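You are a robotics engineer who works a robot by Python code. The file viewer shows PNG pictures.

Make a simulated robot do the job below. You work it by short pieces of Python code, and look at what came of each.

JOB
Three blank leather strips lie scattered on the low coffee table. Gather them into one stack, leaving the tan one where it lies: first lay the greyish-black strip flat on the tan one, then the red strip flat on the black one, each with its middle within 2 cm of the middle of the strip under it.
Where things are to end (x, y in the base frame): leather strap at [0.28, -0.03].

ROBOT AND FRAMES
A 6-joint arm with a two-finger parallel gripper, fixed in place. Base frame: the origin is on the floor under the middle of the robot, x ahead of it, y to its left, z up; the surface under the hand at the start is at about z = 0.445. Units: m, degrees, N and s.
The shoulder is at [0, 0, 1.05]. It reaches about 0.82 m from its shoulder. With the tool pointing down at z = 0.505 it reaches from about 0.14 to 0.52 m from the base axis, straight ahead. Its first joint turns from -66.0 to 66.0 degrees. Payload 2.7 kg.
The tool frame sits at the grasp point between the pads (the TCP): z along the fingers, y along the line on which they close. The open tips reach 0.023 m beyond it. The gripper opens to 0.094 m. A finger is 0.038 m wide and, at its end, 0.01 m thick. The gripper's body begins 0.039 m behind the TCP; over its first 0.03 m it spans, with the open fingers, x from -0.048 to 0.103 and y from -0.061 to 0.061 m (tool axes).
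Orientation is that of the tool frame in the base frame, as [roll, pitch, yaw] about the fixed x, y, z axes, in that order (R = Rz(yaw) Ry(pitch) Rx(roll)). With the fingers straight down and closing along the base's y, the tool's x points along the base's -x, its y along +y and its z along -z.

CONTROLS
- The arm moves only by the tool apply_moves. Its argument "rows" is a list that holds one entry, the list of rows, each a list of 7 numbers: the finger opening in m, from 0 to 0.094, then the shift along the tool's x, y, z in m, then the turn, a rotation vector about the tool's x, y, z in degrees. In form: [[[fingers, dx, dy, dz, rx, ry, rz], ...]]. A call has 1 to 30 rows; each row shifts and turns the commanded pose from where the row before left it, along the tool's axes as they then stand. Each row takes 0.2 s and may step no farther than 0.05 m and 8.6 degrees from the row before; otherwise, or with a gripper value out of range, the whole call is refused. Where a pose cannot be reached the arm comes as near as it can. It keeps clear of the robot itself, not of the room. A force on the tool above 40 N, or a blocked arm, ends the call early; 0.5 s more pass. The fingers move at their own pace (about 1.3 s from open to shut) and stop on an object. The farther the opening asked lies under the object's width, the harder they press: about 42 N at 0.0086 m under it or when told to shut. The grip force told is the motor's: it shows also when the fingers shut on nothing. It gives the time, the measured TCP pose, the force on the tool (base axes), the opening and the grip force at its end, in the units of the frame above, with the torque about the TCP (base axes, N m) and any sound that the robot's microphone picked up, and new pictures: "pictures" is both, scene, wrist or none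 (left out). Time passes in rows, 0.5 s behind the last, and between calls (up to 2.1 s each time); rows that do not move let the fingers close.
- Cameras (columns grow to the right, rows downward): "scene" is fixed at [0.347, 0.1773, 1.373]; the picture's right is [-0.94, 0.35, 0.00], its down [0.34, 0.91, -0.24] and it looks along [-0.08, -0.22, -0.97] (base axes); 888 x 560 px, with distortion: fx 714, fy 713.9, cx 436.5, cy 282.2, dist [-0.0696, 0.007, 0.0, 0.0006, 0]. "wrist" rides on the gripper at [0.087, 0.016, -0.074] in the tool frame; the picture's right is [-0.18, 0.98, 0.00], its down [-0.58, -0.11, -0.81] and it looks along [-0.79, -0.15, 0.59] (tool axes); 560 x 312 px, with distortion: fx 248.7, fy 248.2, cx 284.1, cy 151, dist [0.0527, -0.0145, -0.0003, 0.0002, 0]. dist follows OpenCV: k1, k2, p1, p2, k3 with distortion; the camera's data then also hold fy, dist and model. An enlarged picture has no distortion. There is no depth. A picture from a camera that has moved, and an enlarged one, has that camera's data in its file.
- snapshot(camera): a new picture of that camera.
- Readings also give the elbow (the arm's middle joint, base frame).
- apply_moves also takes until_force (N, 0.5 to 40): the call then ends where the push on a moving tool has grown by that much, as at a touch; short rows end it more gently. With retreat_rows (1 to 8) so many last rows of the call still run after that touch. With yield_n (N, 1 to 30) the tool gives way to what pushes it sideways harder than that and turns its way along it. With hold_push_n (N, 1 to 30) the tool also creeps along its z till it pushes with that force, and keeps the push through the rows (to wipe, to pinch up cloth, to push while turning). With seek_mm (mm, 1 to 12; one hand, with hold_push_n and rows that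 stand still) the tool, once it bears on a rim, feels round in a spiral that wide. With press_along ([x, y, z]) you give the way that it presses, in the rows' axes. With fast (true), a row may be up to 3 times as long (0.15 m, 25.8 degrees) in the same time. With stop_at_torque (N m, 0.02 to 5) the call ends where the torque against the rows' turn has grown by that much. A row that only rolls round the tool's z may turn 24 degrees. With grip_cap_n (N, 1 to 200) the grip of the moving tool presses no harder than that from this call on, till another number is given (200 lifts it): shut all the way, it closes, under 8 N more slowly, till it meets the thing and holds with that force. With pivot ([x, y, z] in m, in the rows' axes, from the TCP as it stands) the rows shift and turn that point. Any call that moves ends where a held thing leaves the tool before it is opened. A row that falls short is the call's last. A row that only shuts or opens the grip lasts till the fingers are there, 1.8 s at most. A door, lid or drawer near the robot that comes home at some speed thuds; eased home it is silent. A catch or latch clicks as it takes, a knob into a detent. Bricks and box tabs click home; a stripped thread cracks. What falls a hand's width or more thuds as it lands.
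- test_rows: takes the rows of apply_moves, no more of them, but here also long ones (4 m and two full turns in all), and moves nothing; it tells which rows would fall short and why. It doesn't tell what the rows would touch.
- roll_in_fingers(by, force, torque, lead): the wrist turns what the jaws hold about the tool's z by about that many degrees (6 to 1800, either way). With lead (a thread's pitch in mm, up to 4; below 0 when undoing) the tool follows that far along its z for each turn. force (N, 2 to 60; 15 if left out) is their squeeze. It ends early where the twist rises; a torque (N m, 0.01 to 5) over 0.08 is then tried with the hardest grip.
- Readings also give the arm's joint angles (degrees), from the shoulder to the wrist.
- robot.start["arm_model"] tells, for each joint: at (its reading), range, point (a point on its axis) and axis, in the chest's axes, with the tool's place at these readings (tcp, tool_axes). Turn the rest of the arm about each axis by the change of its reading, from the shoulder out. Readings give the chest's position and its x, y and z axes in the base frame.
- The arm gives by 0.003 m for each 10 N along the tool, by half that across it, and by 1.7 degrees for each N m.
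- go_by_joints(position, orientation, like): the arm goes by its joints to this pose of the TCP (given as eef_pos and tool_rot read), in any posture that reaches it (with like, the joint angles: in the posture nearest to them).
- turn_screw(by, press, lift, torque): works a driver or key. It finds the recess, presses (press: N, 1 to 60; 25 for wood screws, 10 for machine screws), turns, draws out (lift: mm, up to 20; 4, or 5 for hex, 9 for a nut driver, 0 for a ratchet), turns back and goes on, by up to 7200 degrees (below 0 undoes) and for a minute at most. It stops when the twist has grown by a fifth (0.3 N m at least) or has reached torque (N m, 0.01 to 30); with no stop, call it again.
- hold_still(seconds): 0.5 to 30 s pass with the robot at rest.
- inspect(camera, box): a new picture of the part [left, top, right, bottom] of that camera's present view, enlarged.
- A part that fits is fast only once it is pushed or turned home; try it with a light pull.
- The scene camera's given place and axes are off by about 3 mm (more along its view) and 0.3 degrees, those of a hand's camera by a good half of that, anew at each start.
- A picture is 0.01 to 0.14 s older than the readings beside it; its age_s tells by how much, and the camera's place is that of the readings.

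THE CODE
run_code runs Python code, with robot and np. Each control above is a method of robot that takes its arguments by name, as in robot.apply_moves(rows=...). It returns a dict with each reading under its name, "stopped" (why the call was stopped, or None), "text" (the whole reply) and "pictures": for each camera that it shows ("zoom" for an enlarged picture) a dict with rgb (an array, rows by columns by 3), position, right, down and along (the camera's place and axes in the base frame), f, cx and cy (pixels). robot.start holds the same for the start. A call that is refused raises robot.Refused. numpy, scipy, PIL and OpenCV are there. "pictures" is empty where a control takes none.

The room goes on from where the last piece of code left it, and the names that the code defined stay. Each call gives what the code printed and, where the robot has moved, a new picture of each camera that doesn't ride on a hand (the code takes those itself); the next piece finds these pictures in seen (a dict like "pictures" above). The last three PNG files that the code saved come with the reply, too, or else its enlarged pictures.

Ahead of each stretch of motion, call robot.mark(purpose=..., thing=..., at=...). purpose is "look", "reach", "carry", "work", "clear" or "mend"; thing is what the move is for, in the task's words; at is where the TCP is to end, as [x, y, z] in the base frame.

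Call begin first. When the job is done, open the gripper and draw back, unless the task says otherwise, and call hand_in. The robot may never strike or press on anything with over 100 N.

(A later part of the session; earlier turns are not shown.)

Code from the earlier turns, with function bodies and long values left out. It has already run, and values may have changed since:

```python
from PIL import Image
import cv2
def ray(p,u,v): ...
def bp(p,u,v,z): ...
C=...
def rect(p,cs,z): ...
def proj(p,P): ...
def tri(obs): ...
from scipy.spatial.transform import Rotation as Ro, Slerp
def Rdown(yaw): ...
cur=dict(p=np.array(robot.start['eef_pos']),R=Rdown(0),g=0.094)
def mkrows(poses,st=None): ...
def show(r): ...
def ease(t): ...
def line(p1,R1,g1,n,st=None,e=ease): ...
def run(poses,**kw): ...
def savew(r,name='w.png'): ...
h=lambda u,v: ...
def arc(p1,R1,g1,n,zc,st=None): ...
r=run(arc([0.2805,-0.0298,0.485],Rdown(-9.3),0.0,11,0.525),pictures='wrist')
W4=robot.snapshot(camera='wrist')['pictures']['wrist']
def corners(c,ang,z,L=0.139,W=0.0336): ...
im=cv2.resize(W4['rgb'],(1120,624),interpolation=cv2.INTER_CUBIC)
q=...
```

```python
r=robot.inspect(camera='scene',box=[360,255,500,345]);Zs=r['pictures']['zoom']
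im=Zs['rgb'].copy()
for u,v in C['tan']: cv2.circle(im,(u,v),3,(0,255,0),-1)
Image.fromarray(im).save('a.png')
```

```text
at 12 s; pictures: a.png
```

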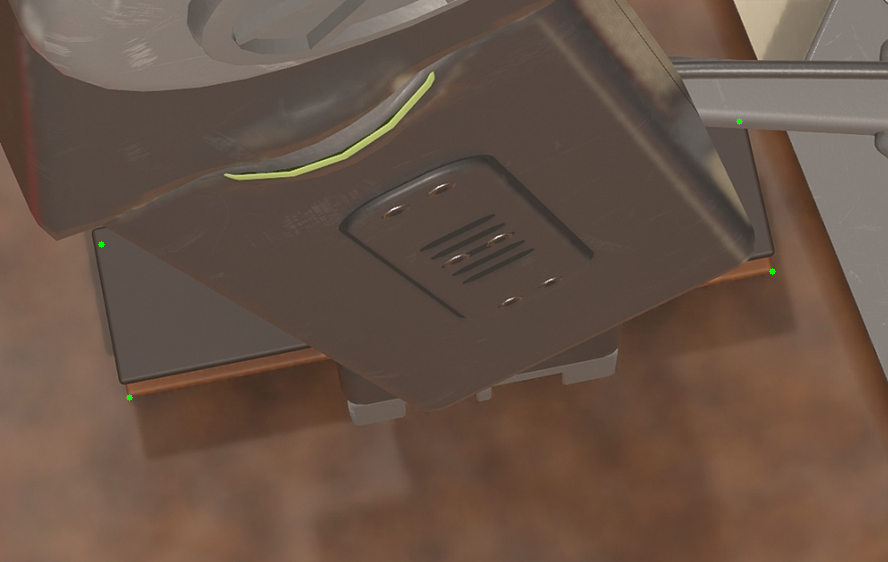

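```python
print([bp(Zs,u,v,0.449+0.0142).round(4) for u,v in [(92,229),(120,384),(774,255)]])
Rt=Rdown(-9.3)
P=line([0.2795,-0.0298,0.477],Rt,0.0,2,e=lambda t:t)
for z in np.arange(0.4758,0.4690,-0.001): P.append((0.0,np.array([0.2795,-0.0298,z]),Rt))
r=run(P,until_force=2.5,pictures='wrist');savew(r)
```

```text
[array([ 0.3498, -0.0503,  0.4632]), array([ 0.3553, -0.017 ,  0.4632]), array([0.2178, 0.005 , 0.4632])]
{'time_s': 14.0, 'eef_pos': [0.2796, -0.0293, 0.4707], 'tool_rot': [-180.0, 0.0, 170.9], 'wrist_force': [0.7, 0.3, 0.9], 'moment': [-0.01, -0.04, -0.02], 'grip_width': 0.0335, 'gripper_force': 12.8, 'stopped': "stopped in row 9: the force on the tool changed by as much as was asked; the commanded pose now lies on the row's line, as far along as the tool got"}
time_s: 14.0
eef_pos: [0.2796, -0.0293, 0.4707]
tool_rot: [-180.0, 0.0, 170.9]
wrist_force: [0.7, 0.3, 0.9]
moment: [-0.01, -0.04, -0.02]
grip_width: 0.0335
gripper_force: 12.8
joint angles: [-3.9, 100.7, 0.0, 90.1, 0.2, -10.8, 12.7]
elbow: [0.3099, 0.0236, 0.9619]
joints allow a turn about the tool's z of: [160.0, -180.0]
chest position: [-0.0002, -0.0007, 1.0499]
chest axes: [[1.0, 0.0, 0.0], [0.0, 1.0, 0.0], [0.0, 0.0, 1.0]]
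stopped in row 9: the force on the tool changed by as much as was asked; the commanded pose now lies on the row's line, as far along as the tool got
at 14 s; pictures: scene, w.png
```

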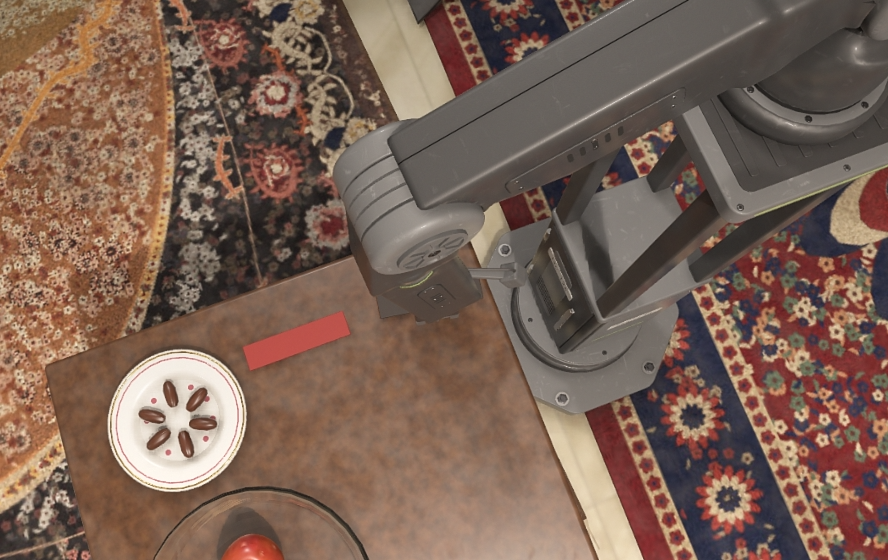

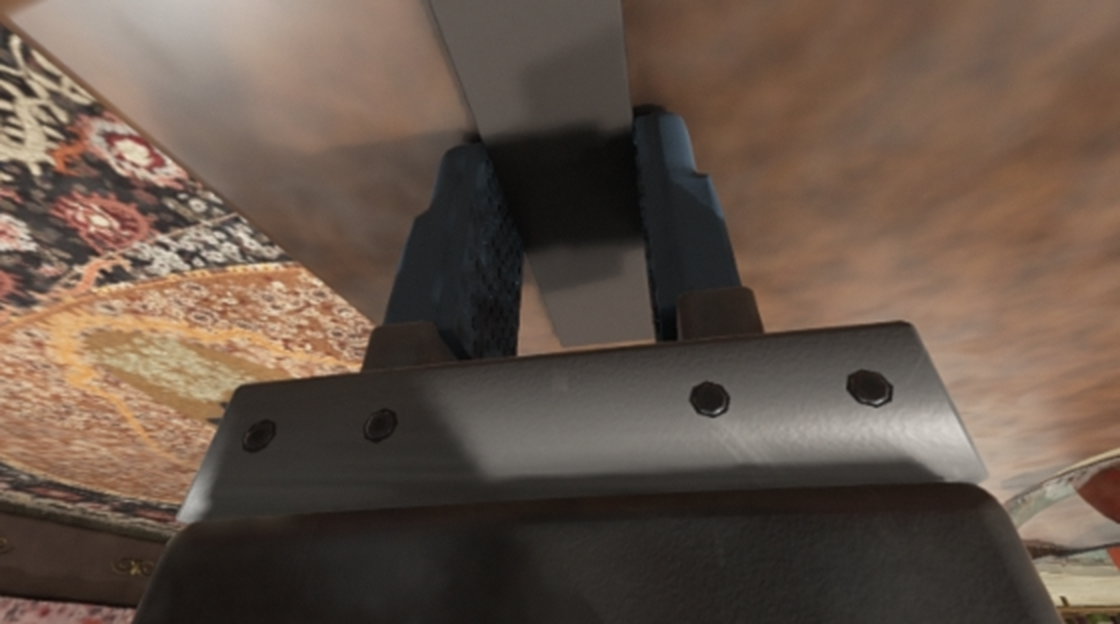

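```python
cur['p']=np.array([0.2795,-0.0298,0.4707]);cur['R']=Rt
robot.mark(purpose='clear',thing='greyish-black leather strip',at=[0.2795,-0.0298,0.4707])
r=run([(0.054,cur['p'],cur['R'])])
if r['grip_width']>0.042:
    robot.mark(purpose='reach',thing='red leather strip',at=[0.463,-0.035,0.4685])
    r=run(arc([0.463,-0.035,0.487],Rdown(0),0.054,12,0.535),pictures='wrist')
    W5=robot.snapshot(camera='wrist')['pictures']['wrist']
    im=cv2.resize(W5['rgb'],(1120,624),interpolation=cv2.INTER_CUBIC)
    for P in corners([0.463,-0.0346],0,0.448):
        q=proj(W5,P)*2+0.5
        if abs(q).max()<2000: cv2.circle(im,tuple(int(round(x)) for x in q),3,(0,255,0),-1)
    Image.fromarray(im).save('w.png')
```

```text
{'time_s': 15.0, 'eef_pos': [0.2796, -0.0293, 0.4706], 'tool_rot': [-180.0, 0.0, 170.9], 'wrist_force': [-0.2, 0.0, -0.2], 'moment': [0.02, 0.02, -0.02], 'grip_width': 0.0544, 'gripper_force': 0.1, 'stopped': None}
{'time_s': 17.8, 'eef_pos': [0.4622, -0.0345, 0.488], 'tool_rot': [-179.9, -0.1, 179.8], 'wrist_force': [0.0, 0.0, 0.0], 'moment': [0.01, 0.0, 0.02], 'grip_width': 0.0544, 'gripper_force': 0.1, 'stopped': None}
at 18 s; pictures: scene, w.png
```

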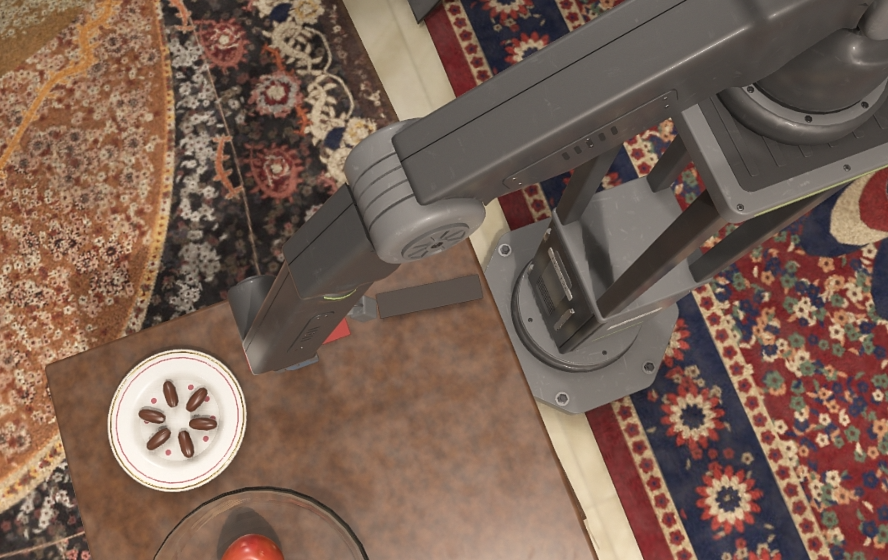

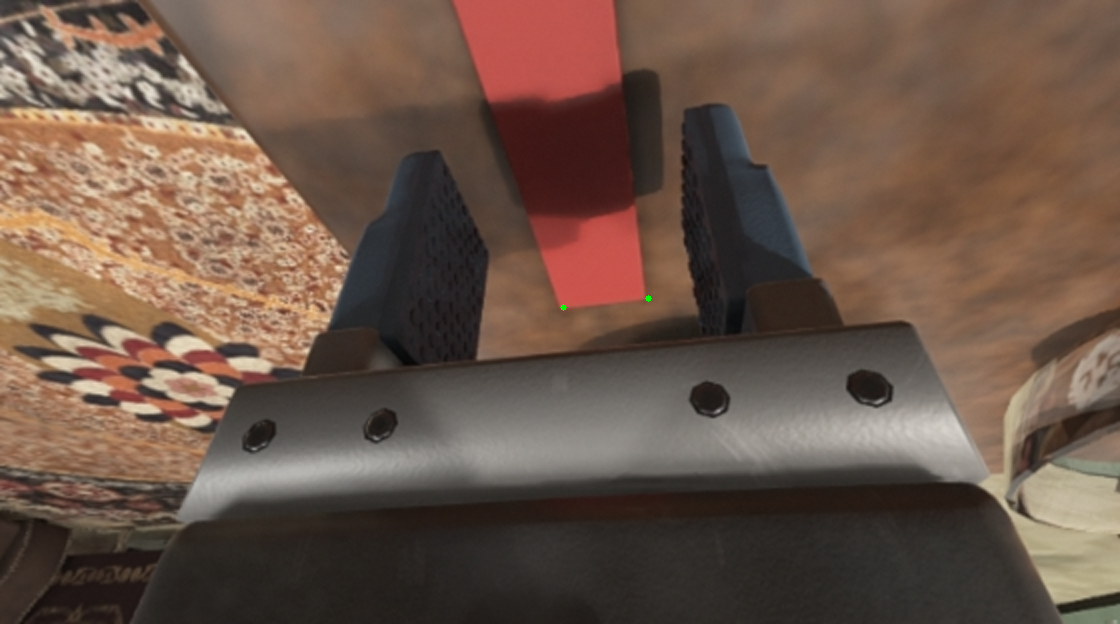

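```python
print('red',[bp(W5,*h(u,v),0.448)[:2].round(4).tolist() for u,v in [(562,308),(646,298),(453,1),(613,1)]])
r=robot.inspect(camera='scene',box=[360,255,500,345]);Zb=r['pictures']['zoom']
im=Zb['rgb'].copy()
for u,v in C['tan']: cv2.circle(im,(u,v),3,(0,255,0),-1)
Image.fromarray(im).save('a.png')
R0=Rdown(0)
P=[(0.054,np.array([0.463,-0.0352,z]),R0) for z in (0.4825,0.478,0.474,0.4712,0.4694,0.4684)]
r=run(P,until_force=3)
if abs(r['eef_pos'][2]-0.4684)<0.0009:
    r=run([(0.0,cur['p'],cur['R'])],pictures='wrist');savew(r)
```

```text
red [[0.5329, -0.0518], [0.5323, -0.0186], [0.4189, -0.0525], [0.4251, -0.0191]]
{'time_s': 19.3, 'eef_pos': [0.463, -0.0355, 0.4703], 'tool_rot': [-179.9, -0.1, 179.8], 'wrist_force': [-0.2, -0.2, 0.5], 'moment': [0.0, -0.02, 0.02], 'grip_width': 0.0544, 'gripper_force': 0.1, 'stopped': None}
at 19 s; pictures: scene, a.png
```

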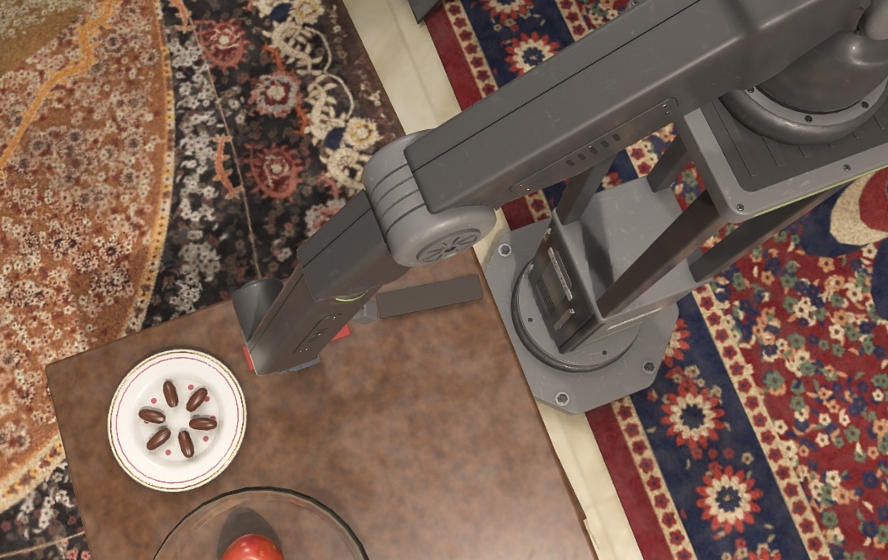

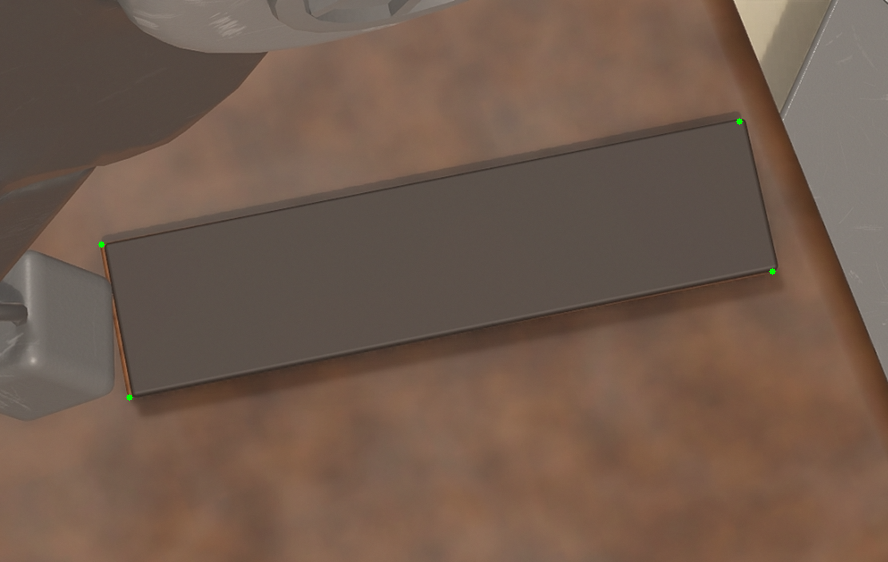

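```python
q=cur['p']+np.array([0,0,-0.0016])
r=run([(0.054,q,R0),(0.0,q,R0)],pictures='wrist');savew(r)
```

```text
{'time_s': 21.7, 'eef_pos': [0.4628, -0.0348, 0.4686], 'tool_rot': [-179.9, -0.1, 179.8], 'wrist_force': [-0.2, 0.1, 0.4], 'moment': [-0.01, 0.01, 0.0], 'grip_width': 0.0333, 'gripper_force': 12.3, 'stopped': None}
at 22 s; pictures: scene, w.png
```

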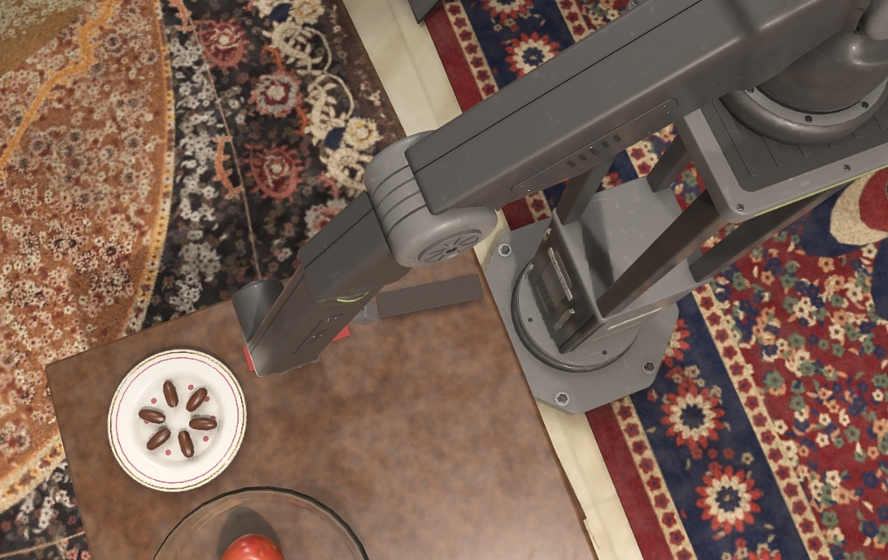

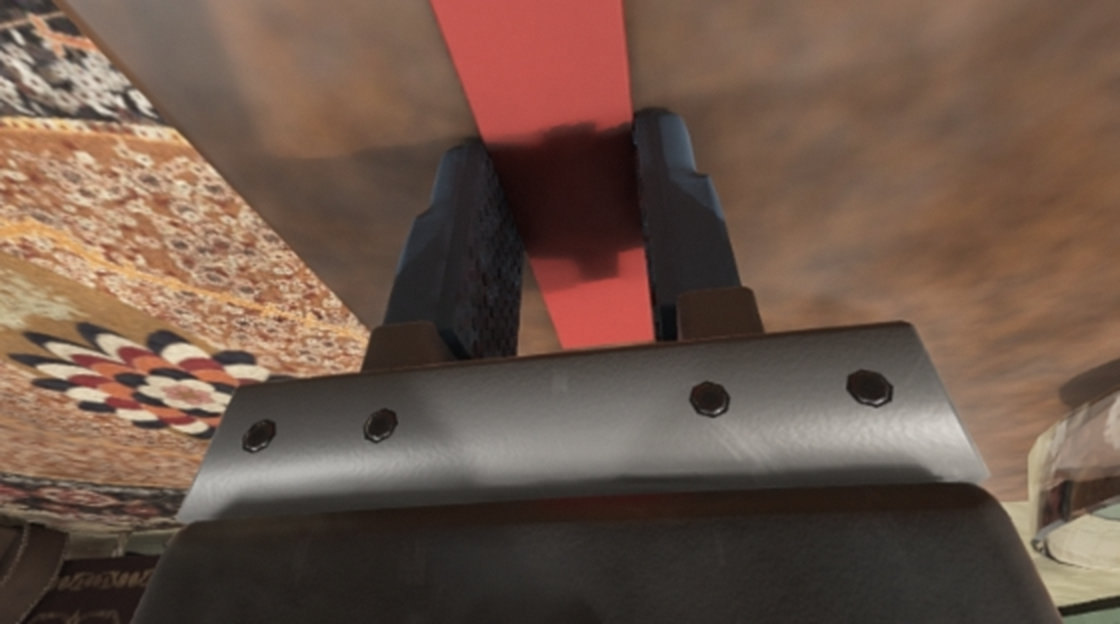

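```python
robot.mark(purpose='carry',thing='red leather strip',at=[0.2795,-0.0298,0.474])
r=run(arc([0.2795,-0.0298,0.488],Rt,0.0,12,0.535),pictures='wrist');savew(r)
r=robot.inspect(camera='scene',box=[360,255,500,345]);Zs=r['pictures']['zoom']
im=Zs['rgb'].copy()
for u,v in C['tan']: cv2.circle(im,(u,v),3,(0,255,0),-1)
Image.fromarray(im).save('a.png')
```

```text
{'time_s': 24.5, 'eef_pos': [0.2786, -0.032, 0.4887], 'tool_rot': [179.9, -0.1, 170.9], 'wrist_force': [-0.1, 0.1, 0.2], 'moment': [0.01, 0.0, -0.04], 'grip_width': 0.0333, 'gripper_force': 12.6, 'stopped': None}
at 25 s; pictures: scene, w.png, a.png
```

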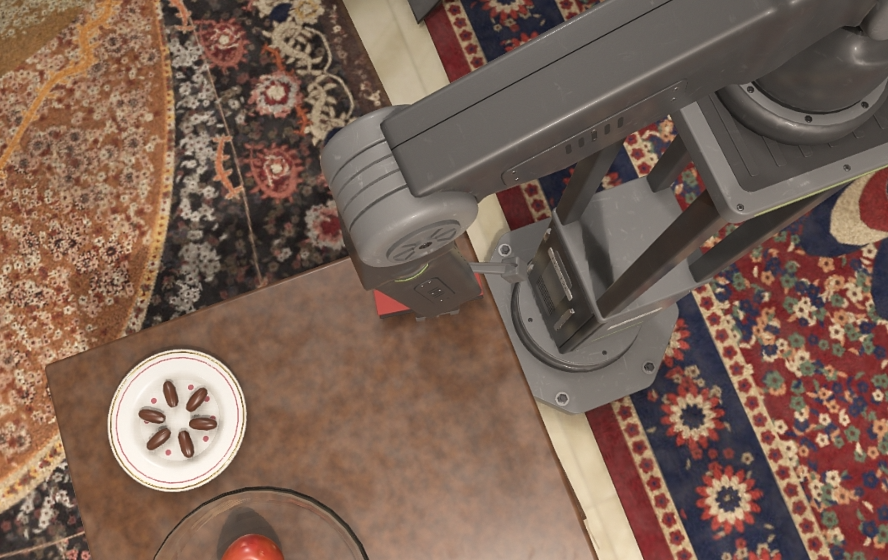

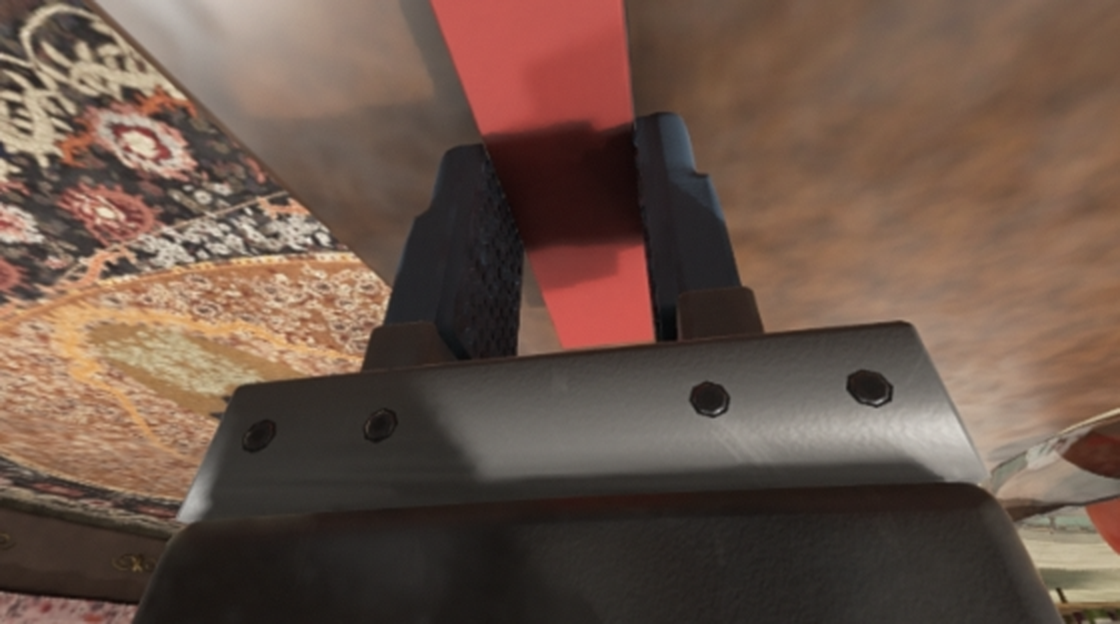

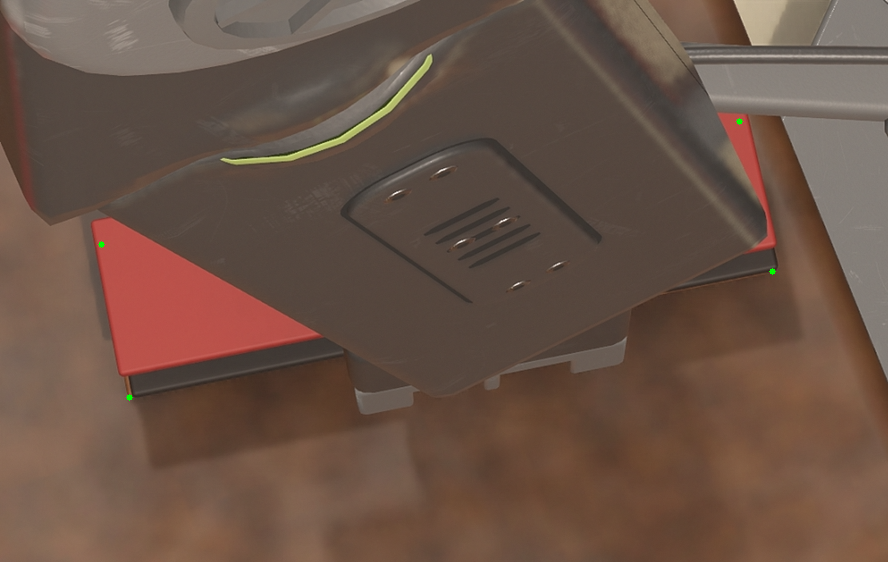

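```python
print([bp(Zs,u,v,0.449+0.0201).round(4) for u,v in [(91,221),(119,377),(776,246)]])
P=line([0.2788,-0.029,0.4785],Rt,0.0,2,e=lambda t:t)
for z in np.arange(0.4773,0.4700,-0.001): P.append((0.0,np.array([0.2788,-0.029,z]),Rt))
r=run(P,until_force=2.5,pictures='wrist');savew(r)
r2=robot.inspect(camera='scene',box=[360,255,500,345]);Zs=r2['pictures']['zoom']
im=Zs['rgb'].copy()
for u,v in C['tan']: cv2.circle(im,(u,v),3,(0,255,0),-1)
Image.fromarray(im).save('a.png')
```

```text
[array([ 0.3494, -0.0505,  0.4691]), array([ 0.3549, -0.0172,  0.4691]), array([0.2175, 0.0045, 0.4691])]
{'time_s': 27.1, 'eef_pos': [0.2794, -0.0296, 0.4744], 'tool_rot': [-180.0, -0.2, 171.0], 'wrist_force': [0.2, 0.5, 0.4], 'moment': [0.0, 0.03, 0.02], 'grip_width': 0.0333, 'gripper_force': 12.7, 'stopped': "stopped in row 10: the force on the tool changed by as much as was asked; the commanded pose now lies on the row's line, as far along as the tool got"}
time_s: 27.1
eef_pos: [0.2794, -0.0296, 0.4744]
tool_rot: [-180.0, -0.2, 171.0]
wrist_force: [0.2, 0.5, 0.4]
moment: [0.0, 0.03, 0.02]
grip_width: 0.0333
gripper_force: 12.7
joint angles: [-3.9, 100.0, 0.0, 91.1, -0.3, -11.0, 13.3]
elbow: [0.3079, 0.0194, 0.9696]
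joints allow a turn about the tool's z of: [160.0, -180.0]
chest position: [-0.0002, -0.0007, 1.0499]
chest axes: [[1.0, 0.0, 0.0], [0.0, 1.0, 0.0], [0.0, 0.0, 1.0]]
stopped in row 10: the force on the tool changed by as much as was asked; the commanded pose now lies on the row's line, as far along as the tool got
at 27 s; pictures: scene, w.png, a.png
```

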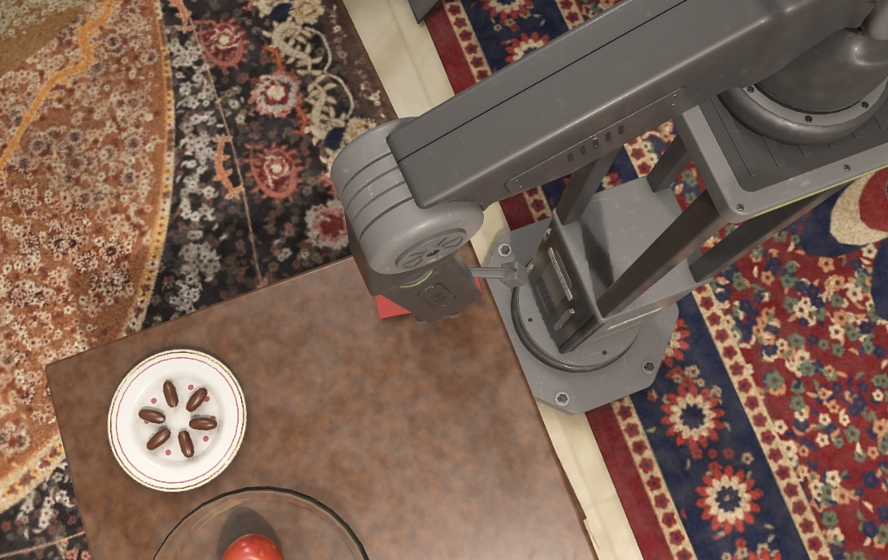

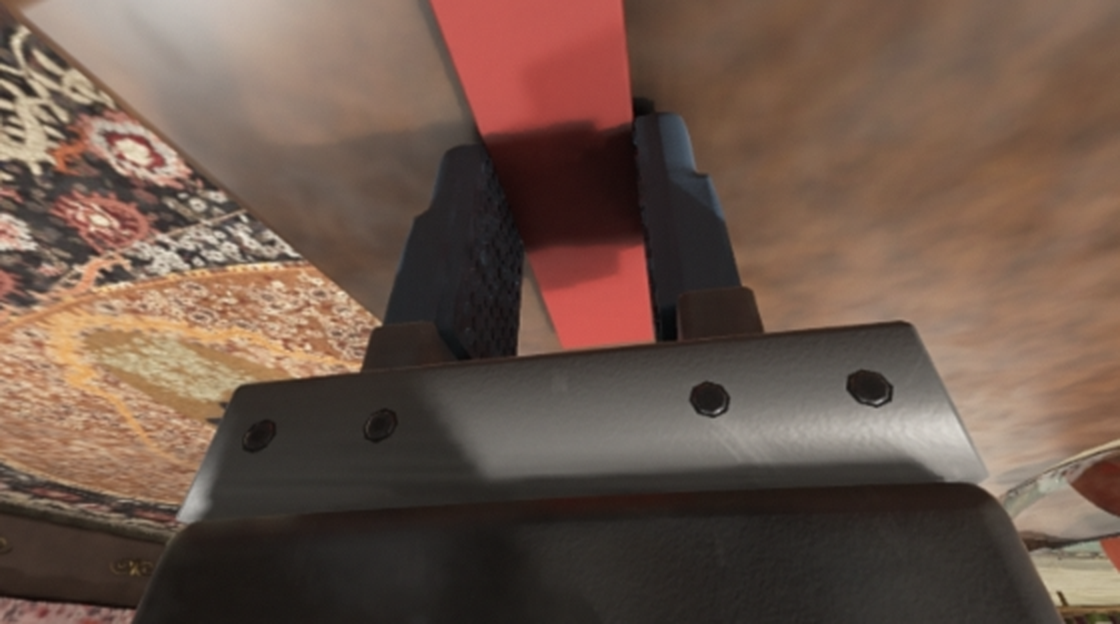

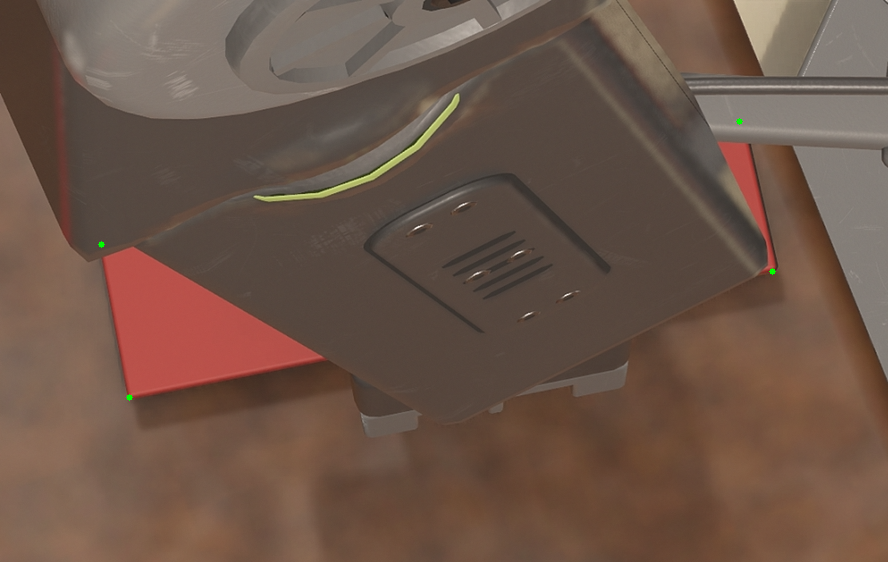

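```python
robot.mark(purpose='clear',thing='red leather strip',at=[0.27,-0.08,0.59])
r=run([(0.054,cur['p'],cur['R'])])
if r['grip_width']>0.045:
    p0=cur['p'];a=p0+[0,0,0.08];p1=np.array([0.27,-0.08,0.59]);P=[]
    for i in range(1,9):
        t=ease(i/8);P.append((0.094,(1-t)**2*p0+2*t*(1-t)*a+t*t*p1,cur['R']))
    r=run(P,pictures='wrist');savew(r)
    r2=robot.inspect(camera='scene',box=[360,255,500,345]);Zs=r2['pictures']['zoom']
    im=Zs['rgb'].copy()
    for u,v in C['tan']: cv2.circle(im,(u,v),2,(0,255,0),-1)
    Image.fromarray(im).save('a.png')
```

```text
{'time_s': 27.8, 'eef_pos': [0.2794, -0.0295, 0.4744], 'tool_rot': [-180.0, -0.2, 171.0], 'wrist_force': [-0.2, -0.2, 0.8], 'moment': [-0.04, 0.0, 0.0], 'grip_width': 0.0542, 'gripper_force': 0.2, 'stopped': None}
{'time_s': 29.9, 'eef_pos': [0.2669, -0.0792, 0.5897], 'tool_rot': [179.9, 0.0, 170.7], 'wrist_force': [0.3, 0.4, 0.2], 'moment': [-0.02, 0.01, 0.03], 'grip_width': 0.0939, 'gripper_force': 0.1, 'stopped': None}
at 30 s; pictures: scene, w.png, a.png
```

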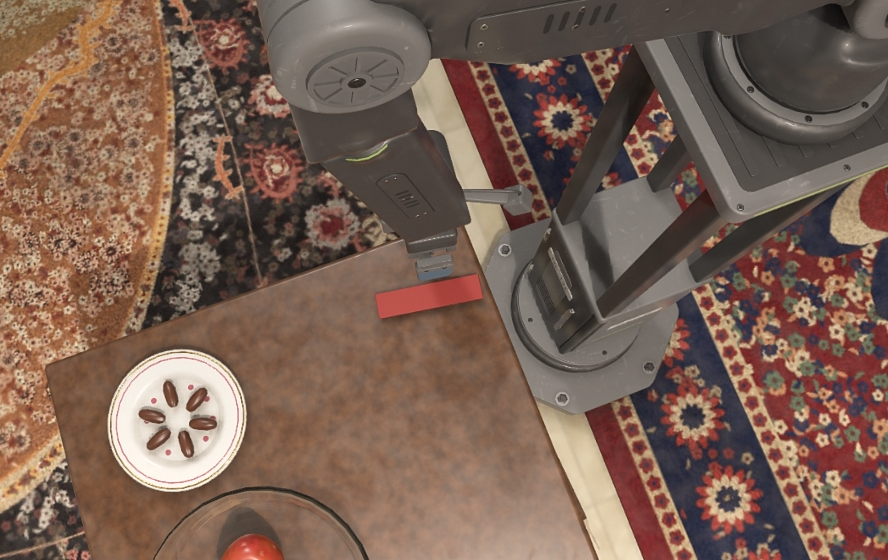

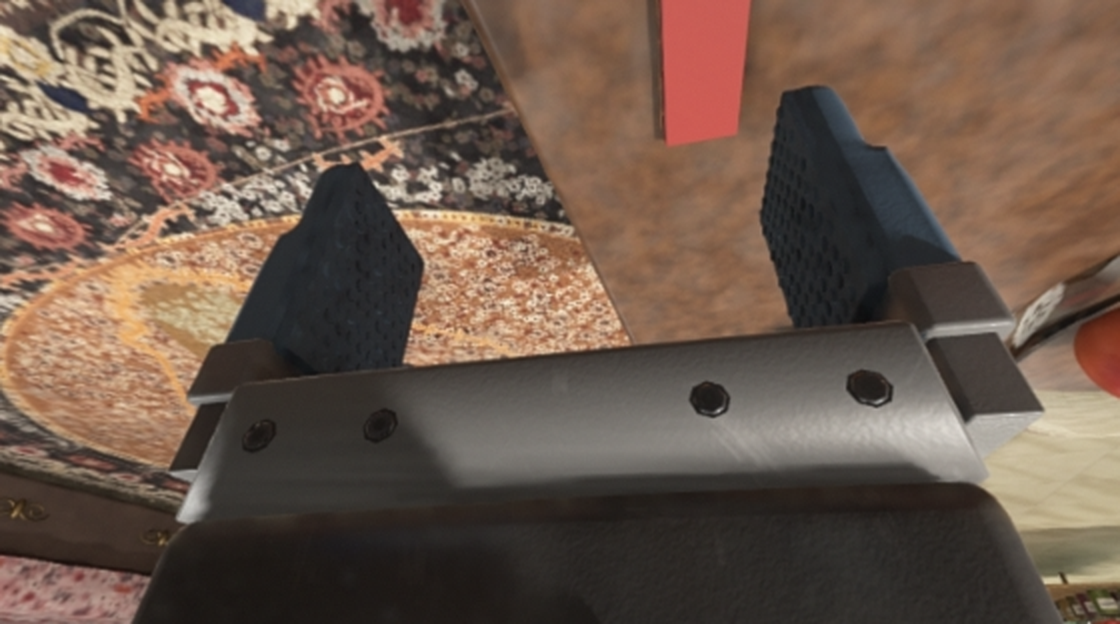

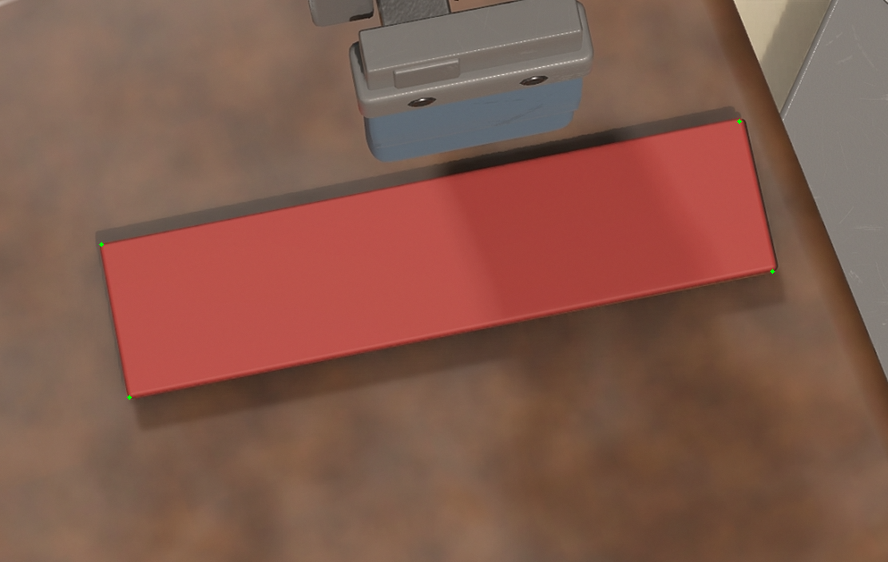

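Request:
hand_in()

```text
Handed in.
```

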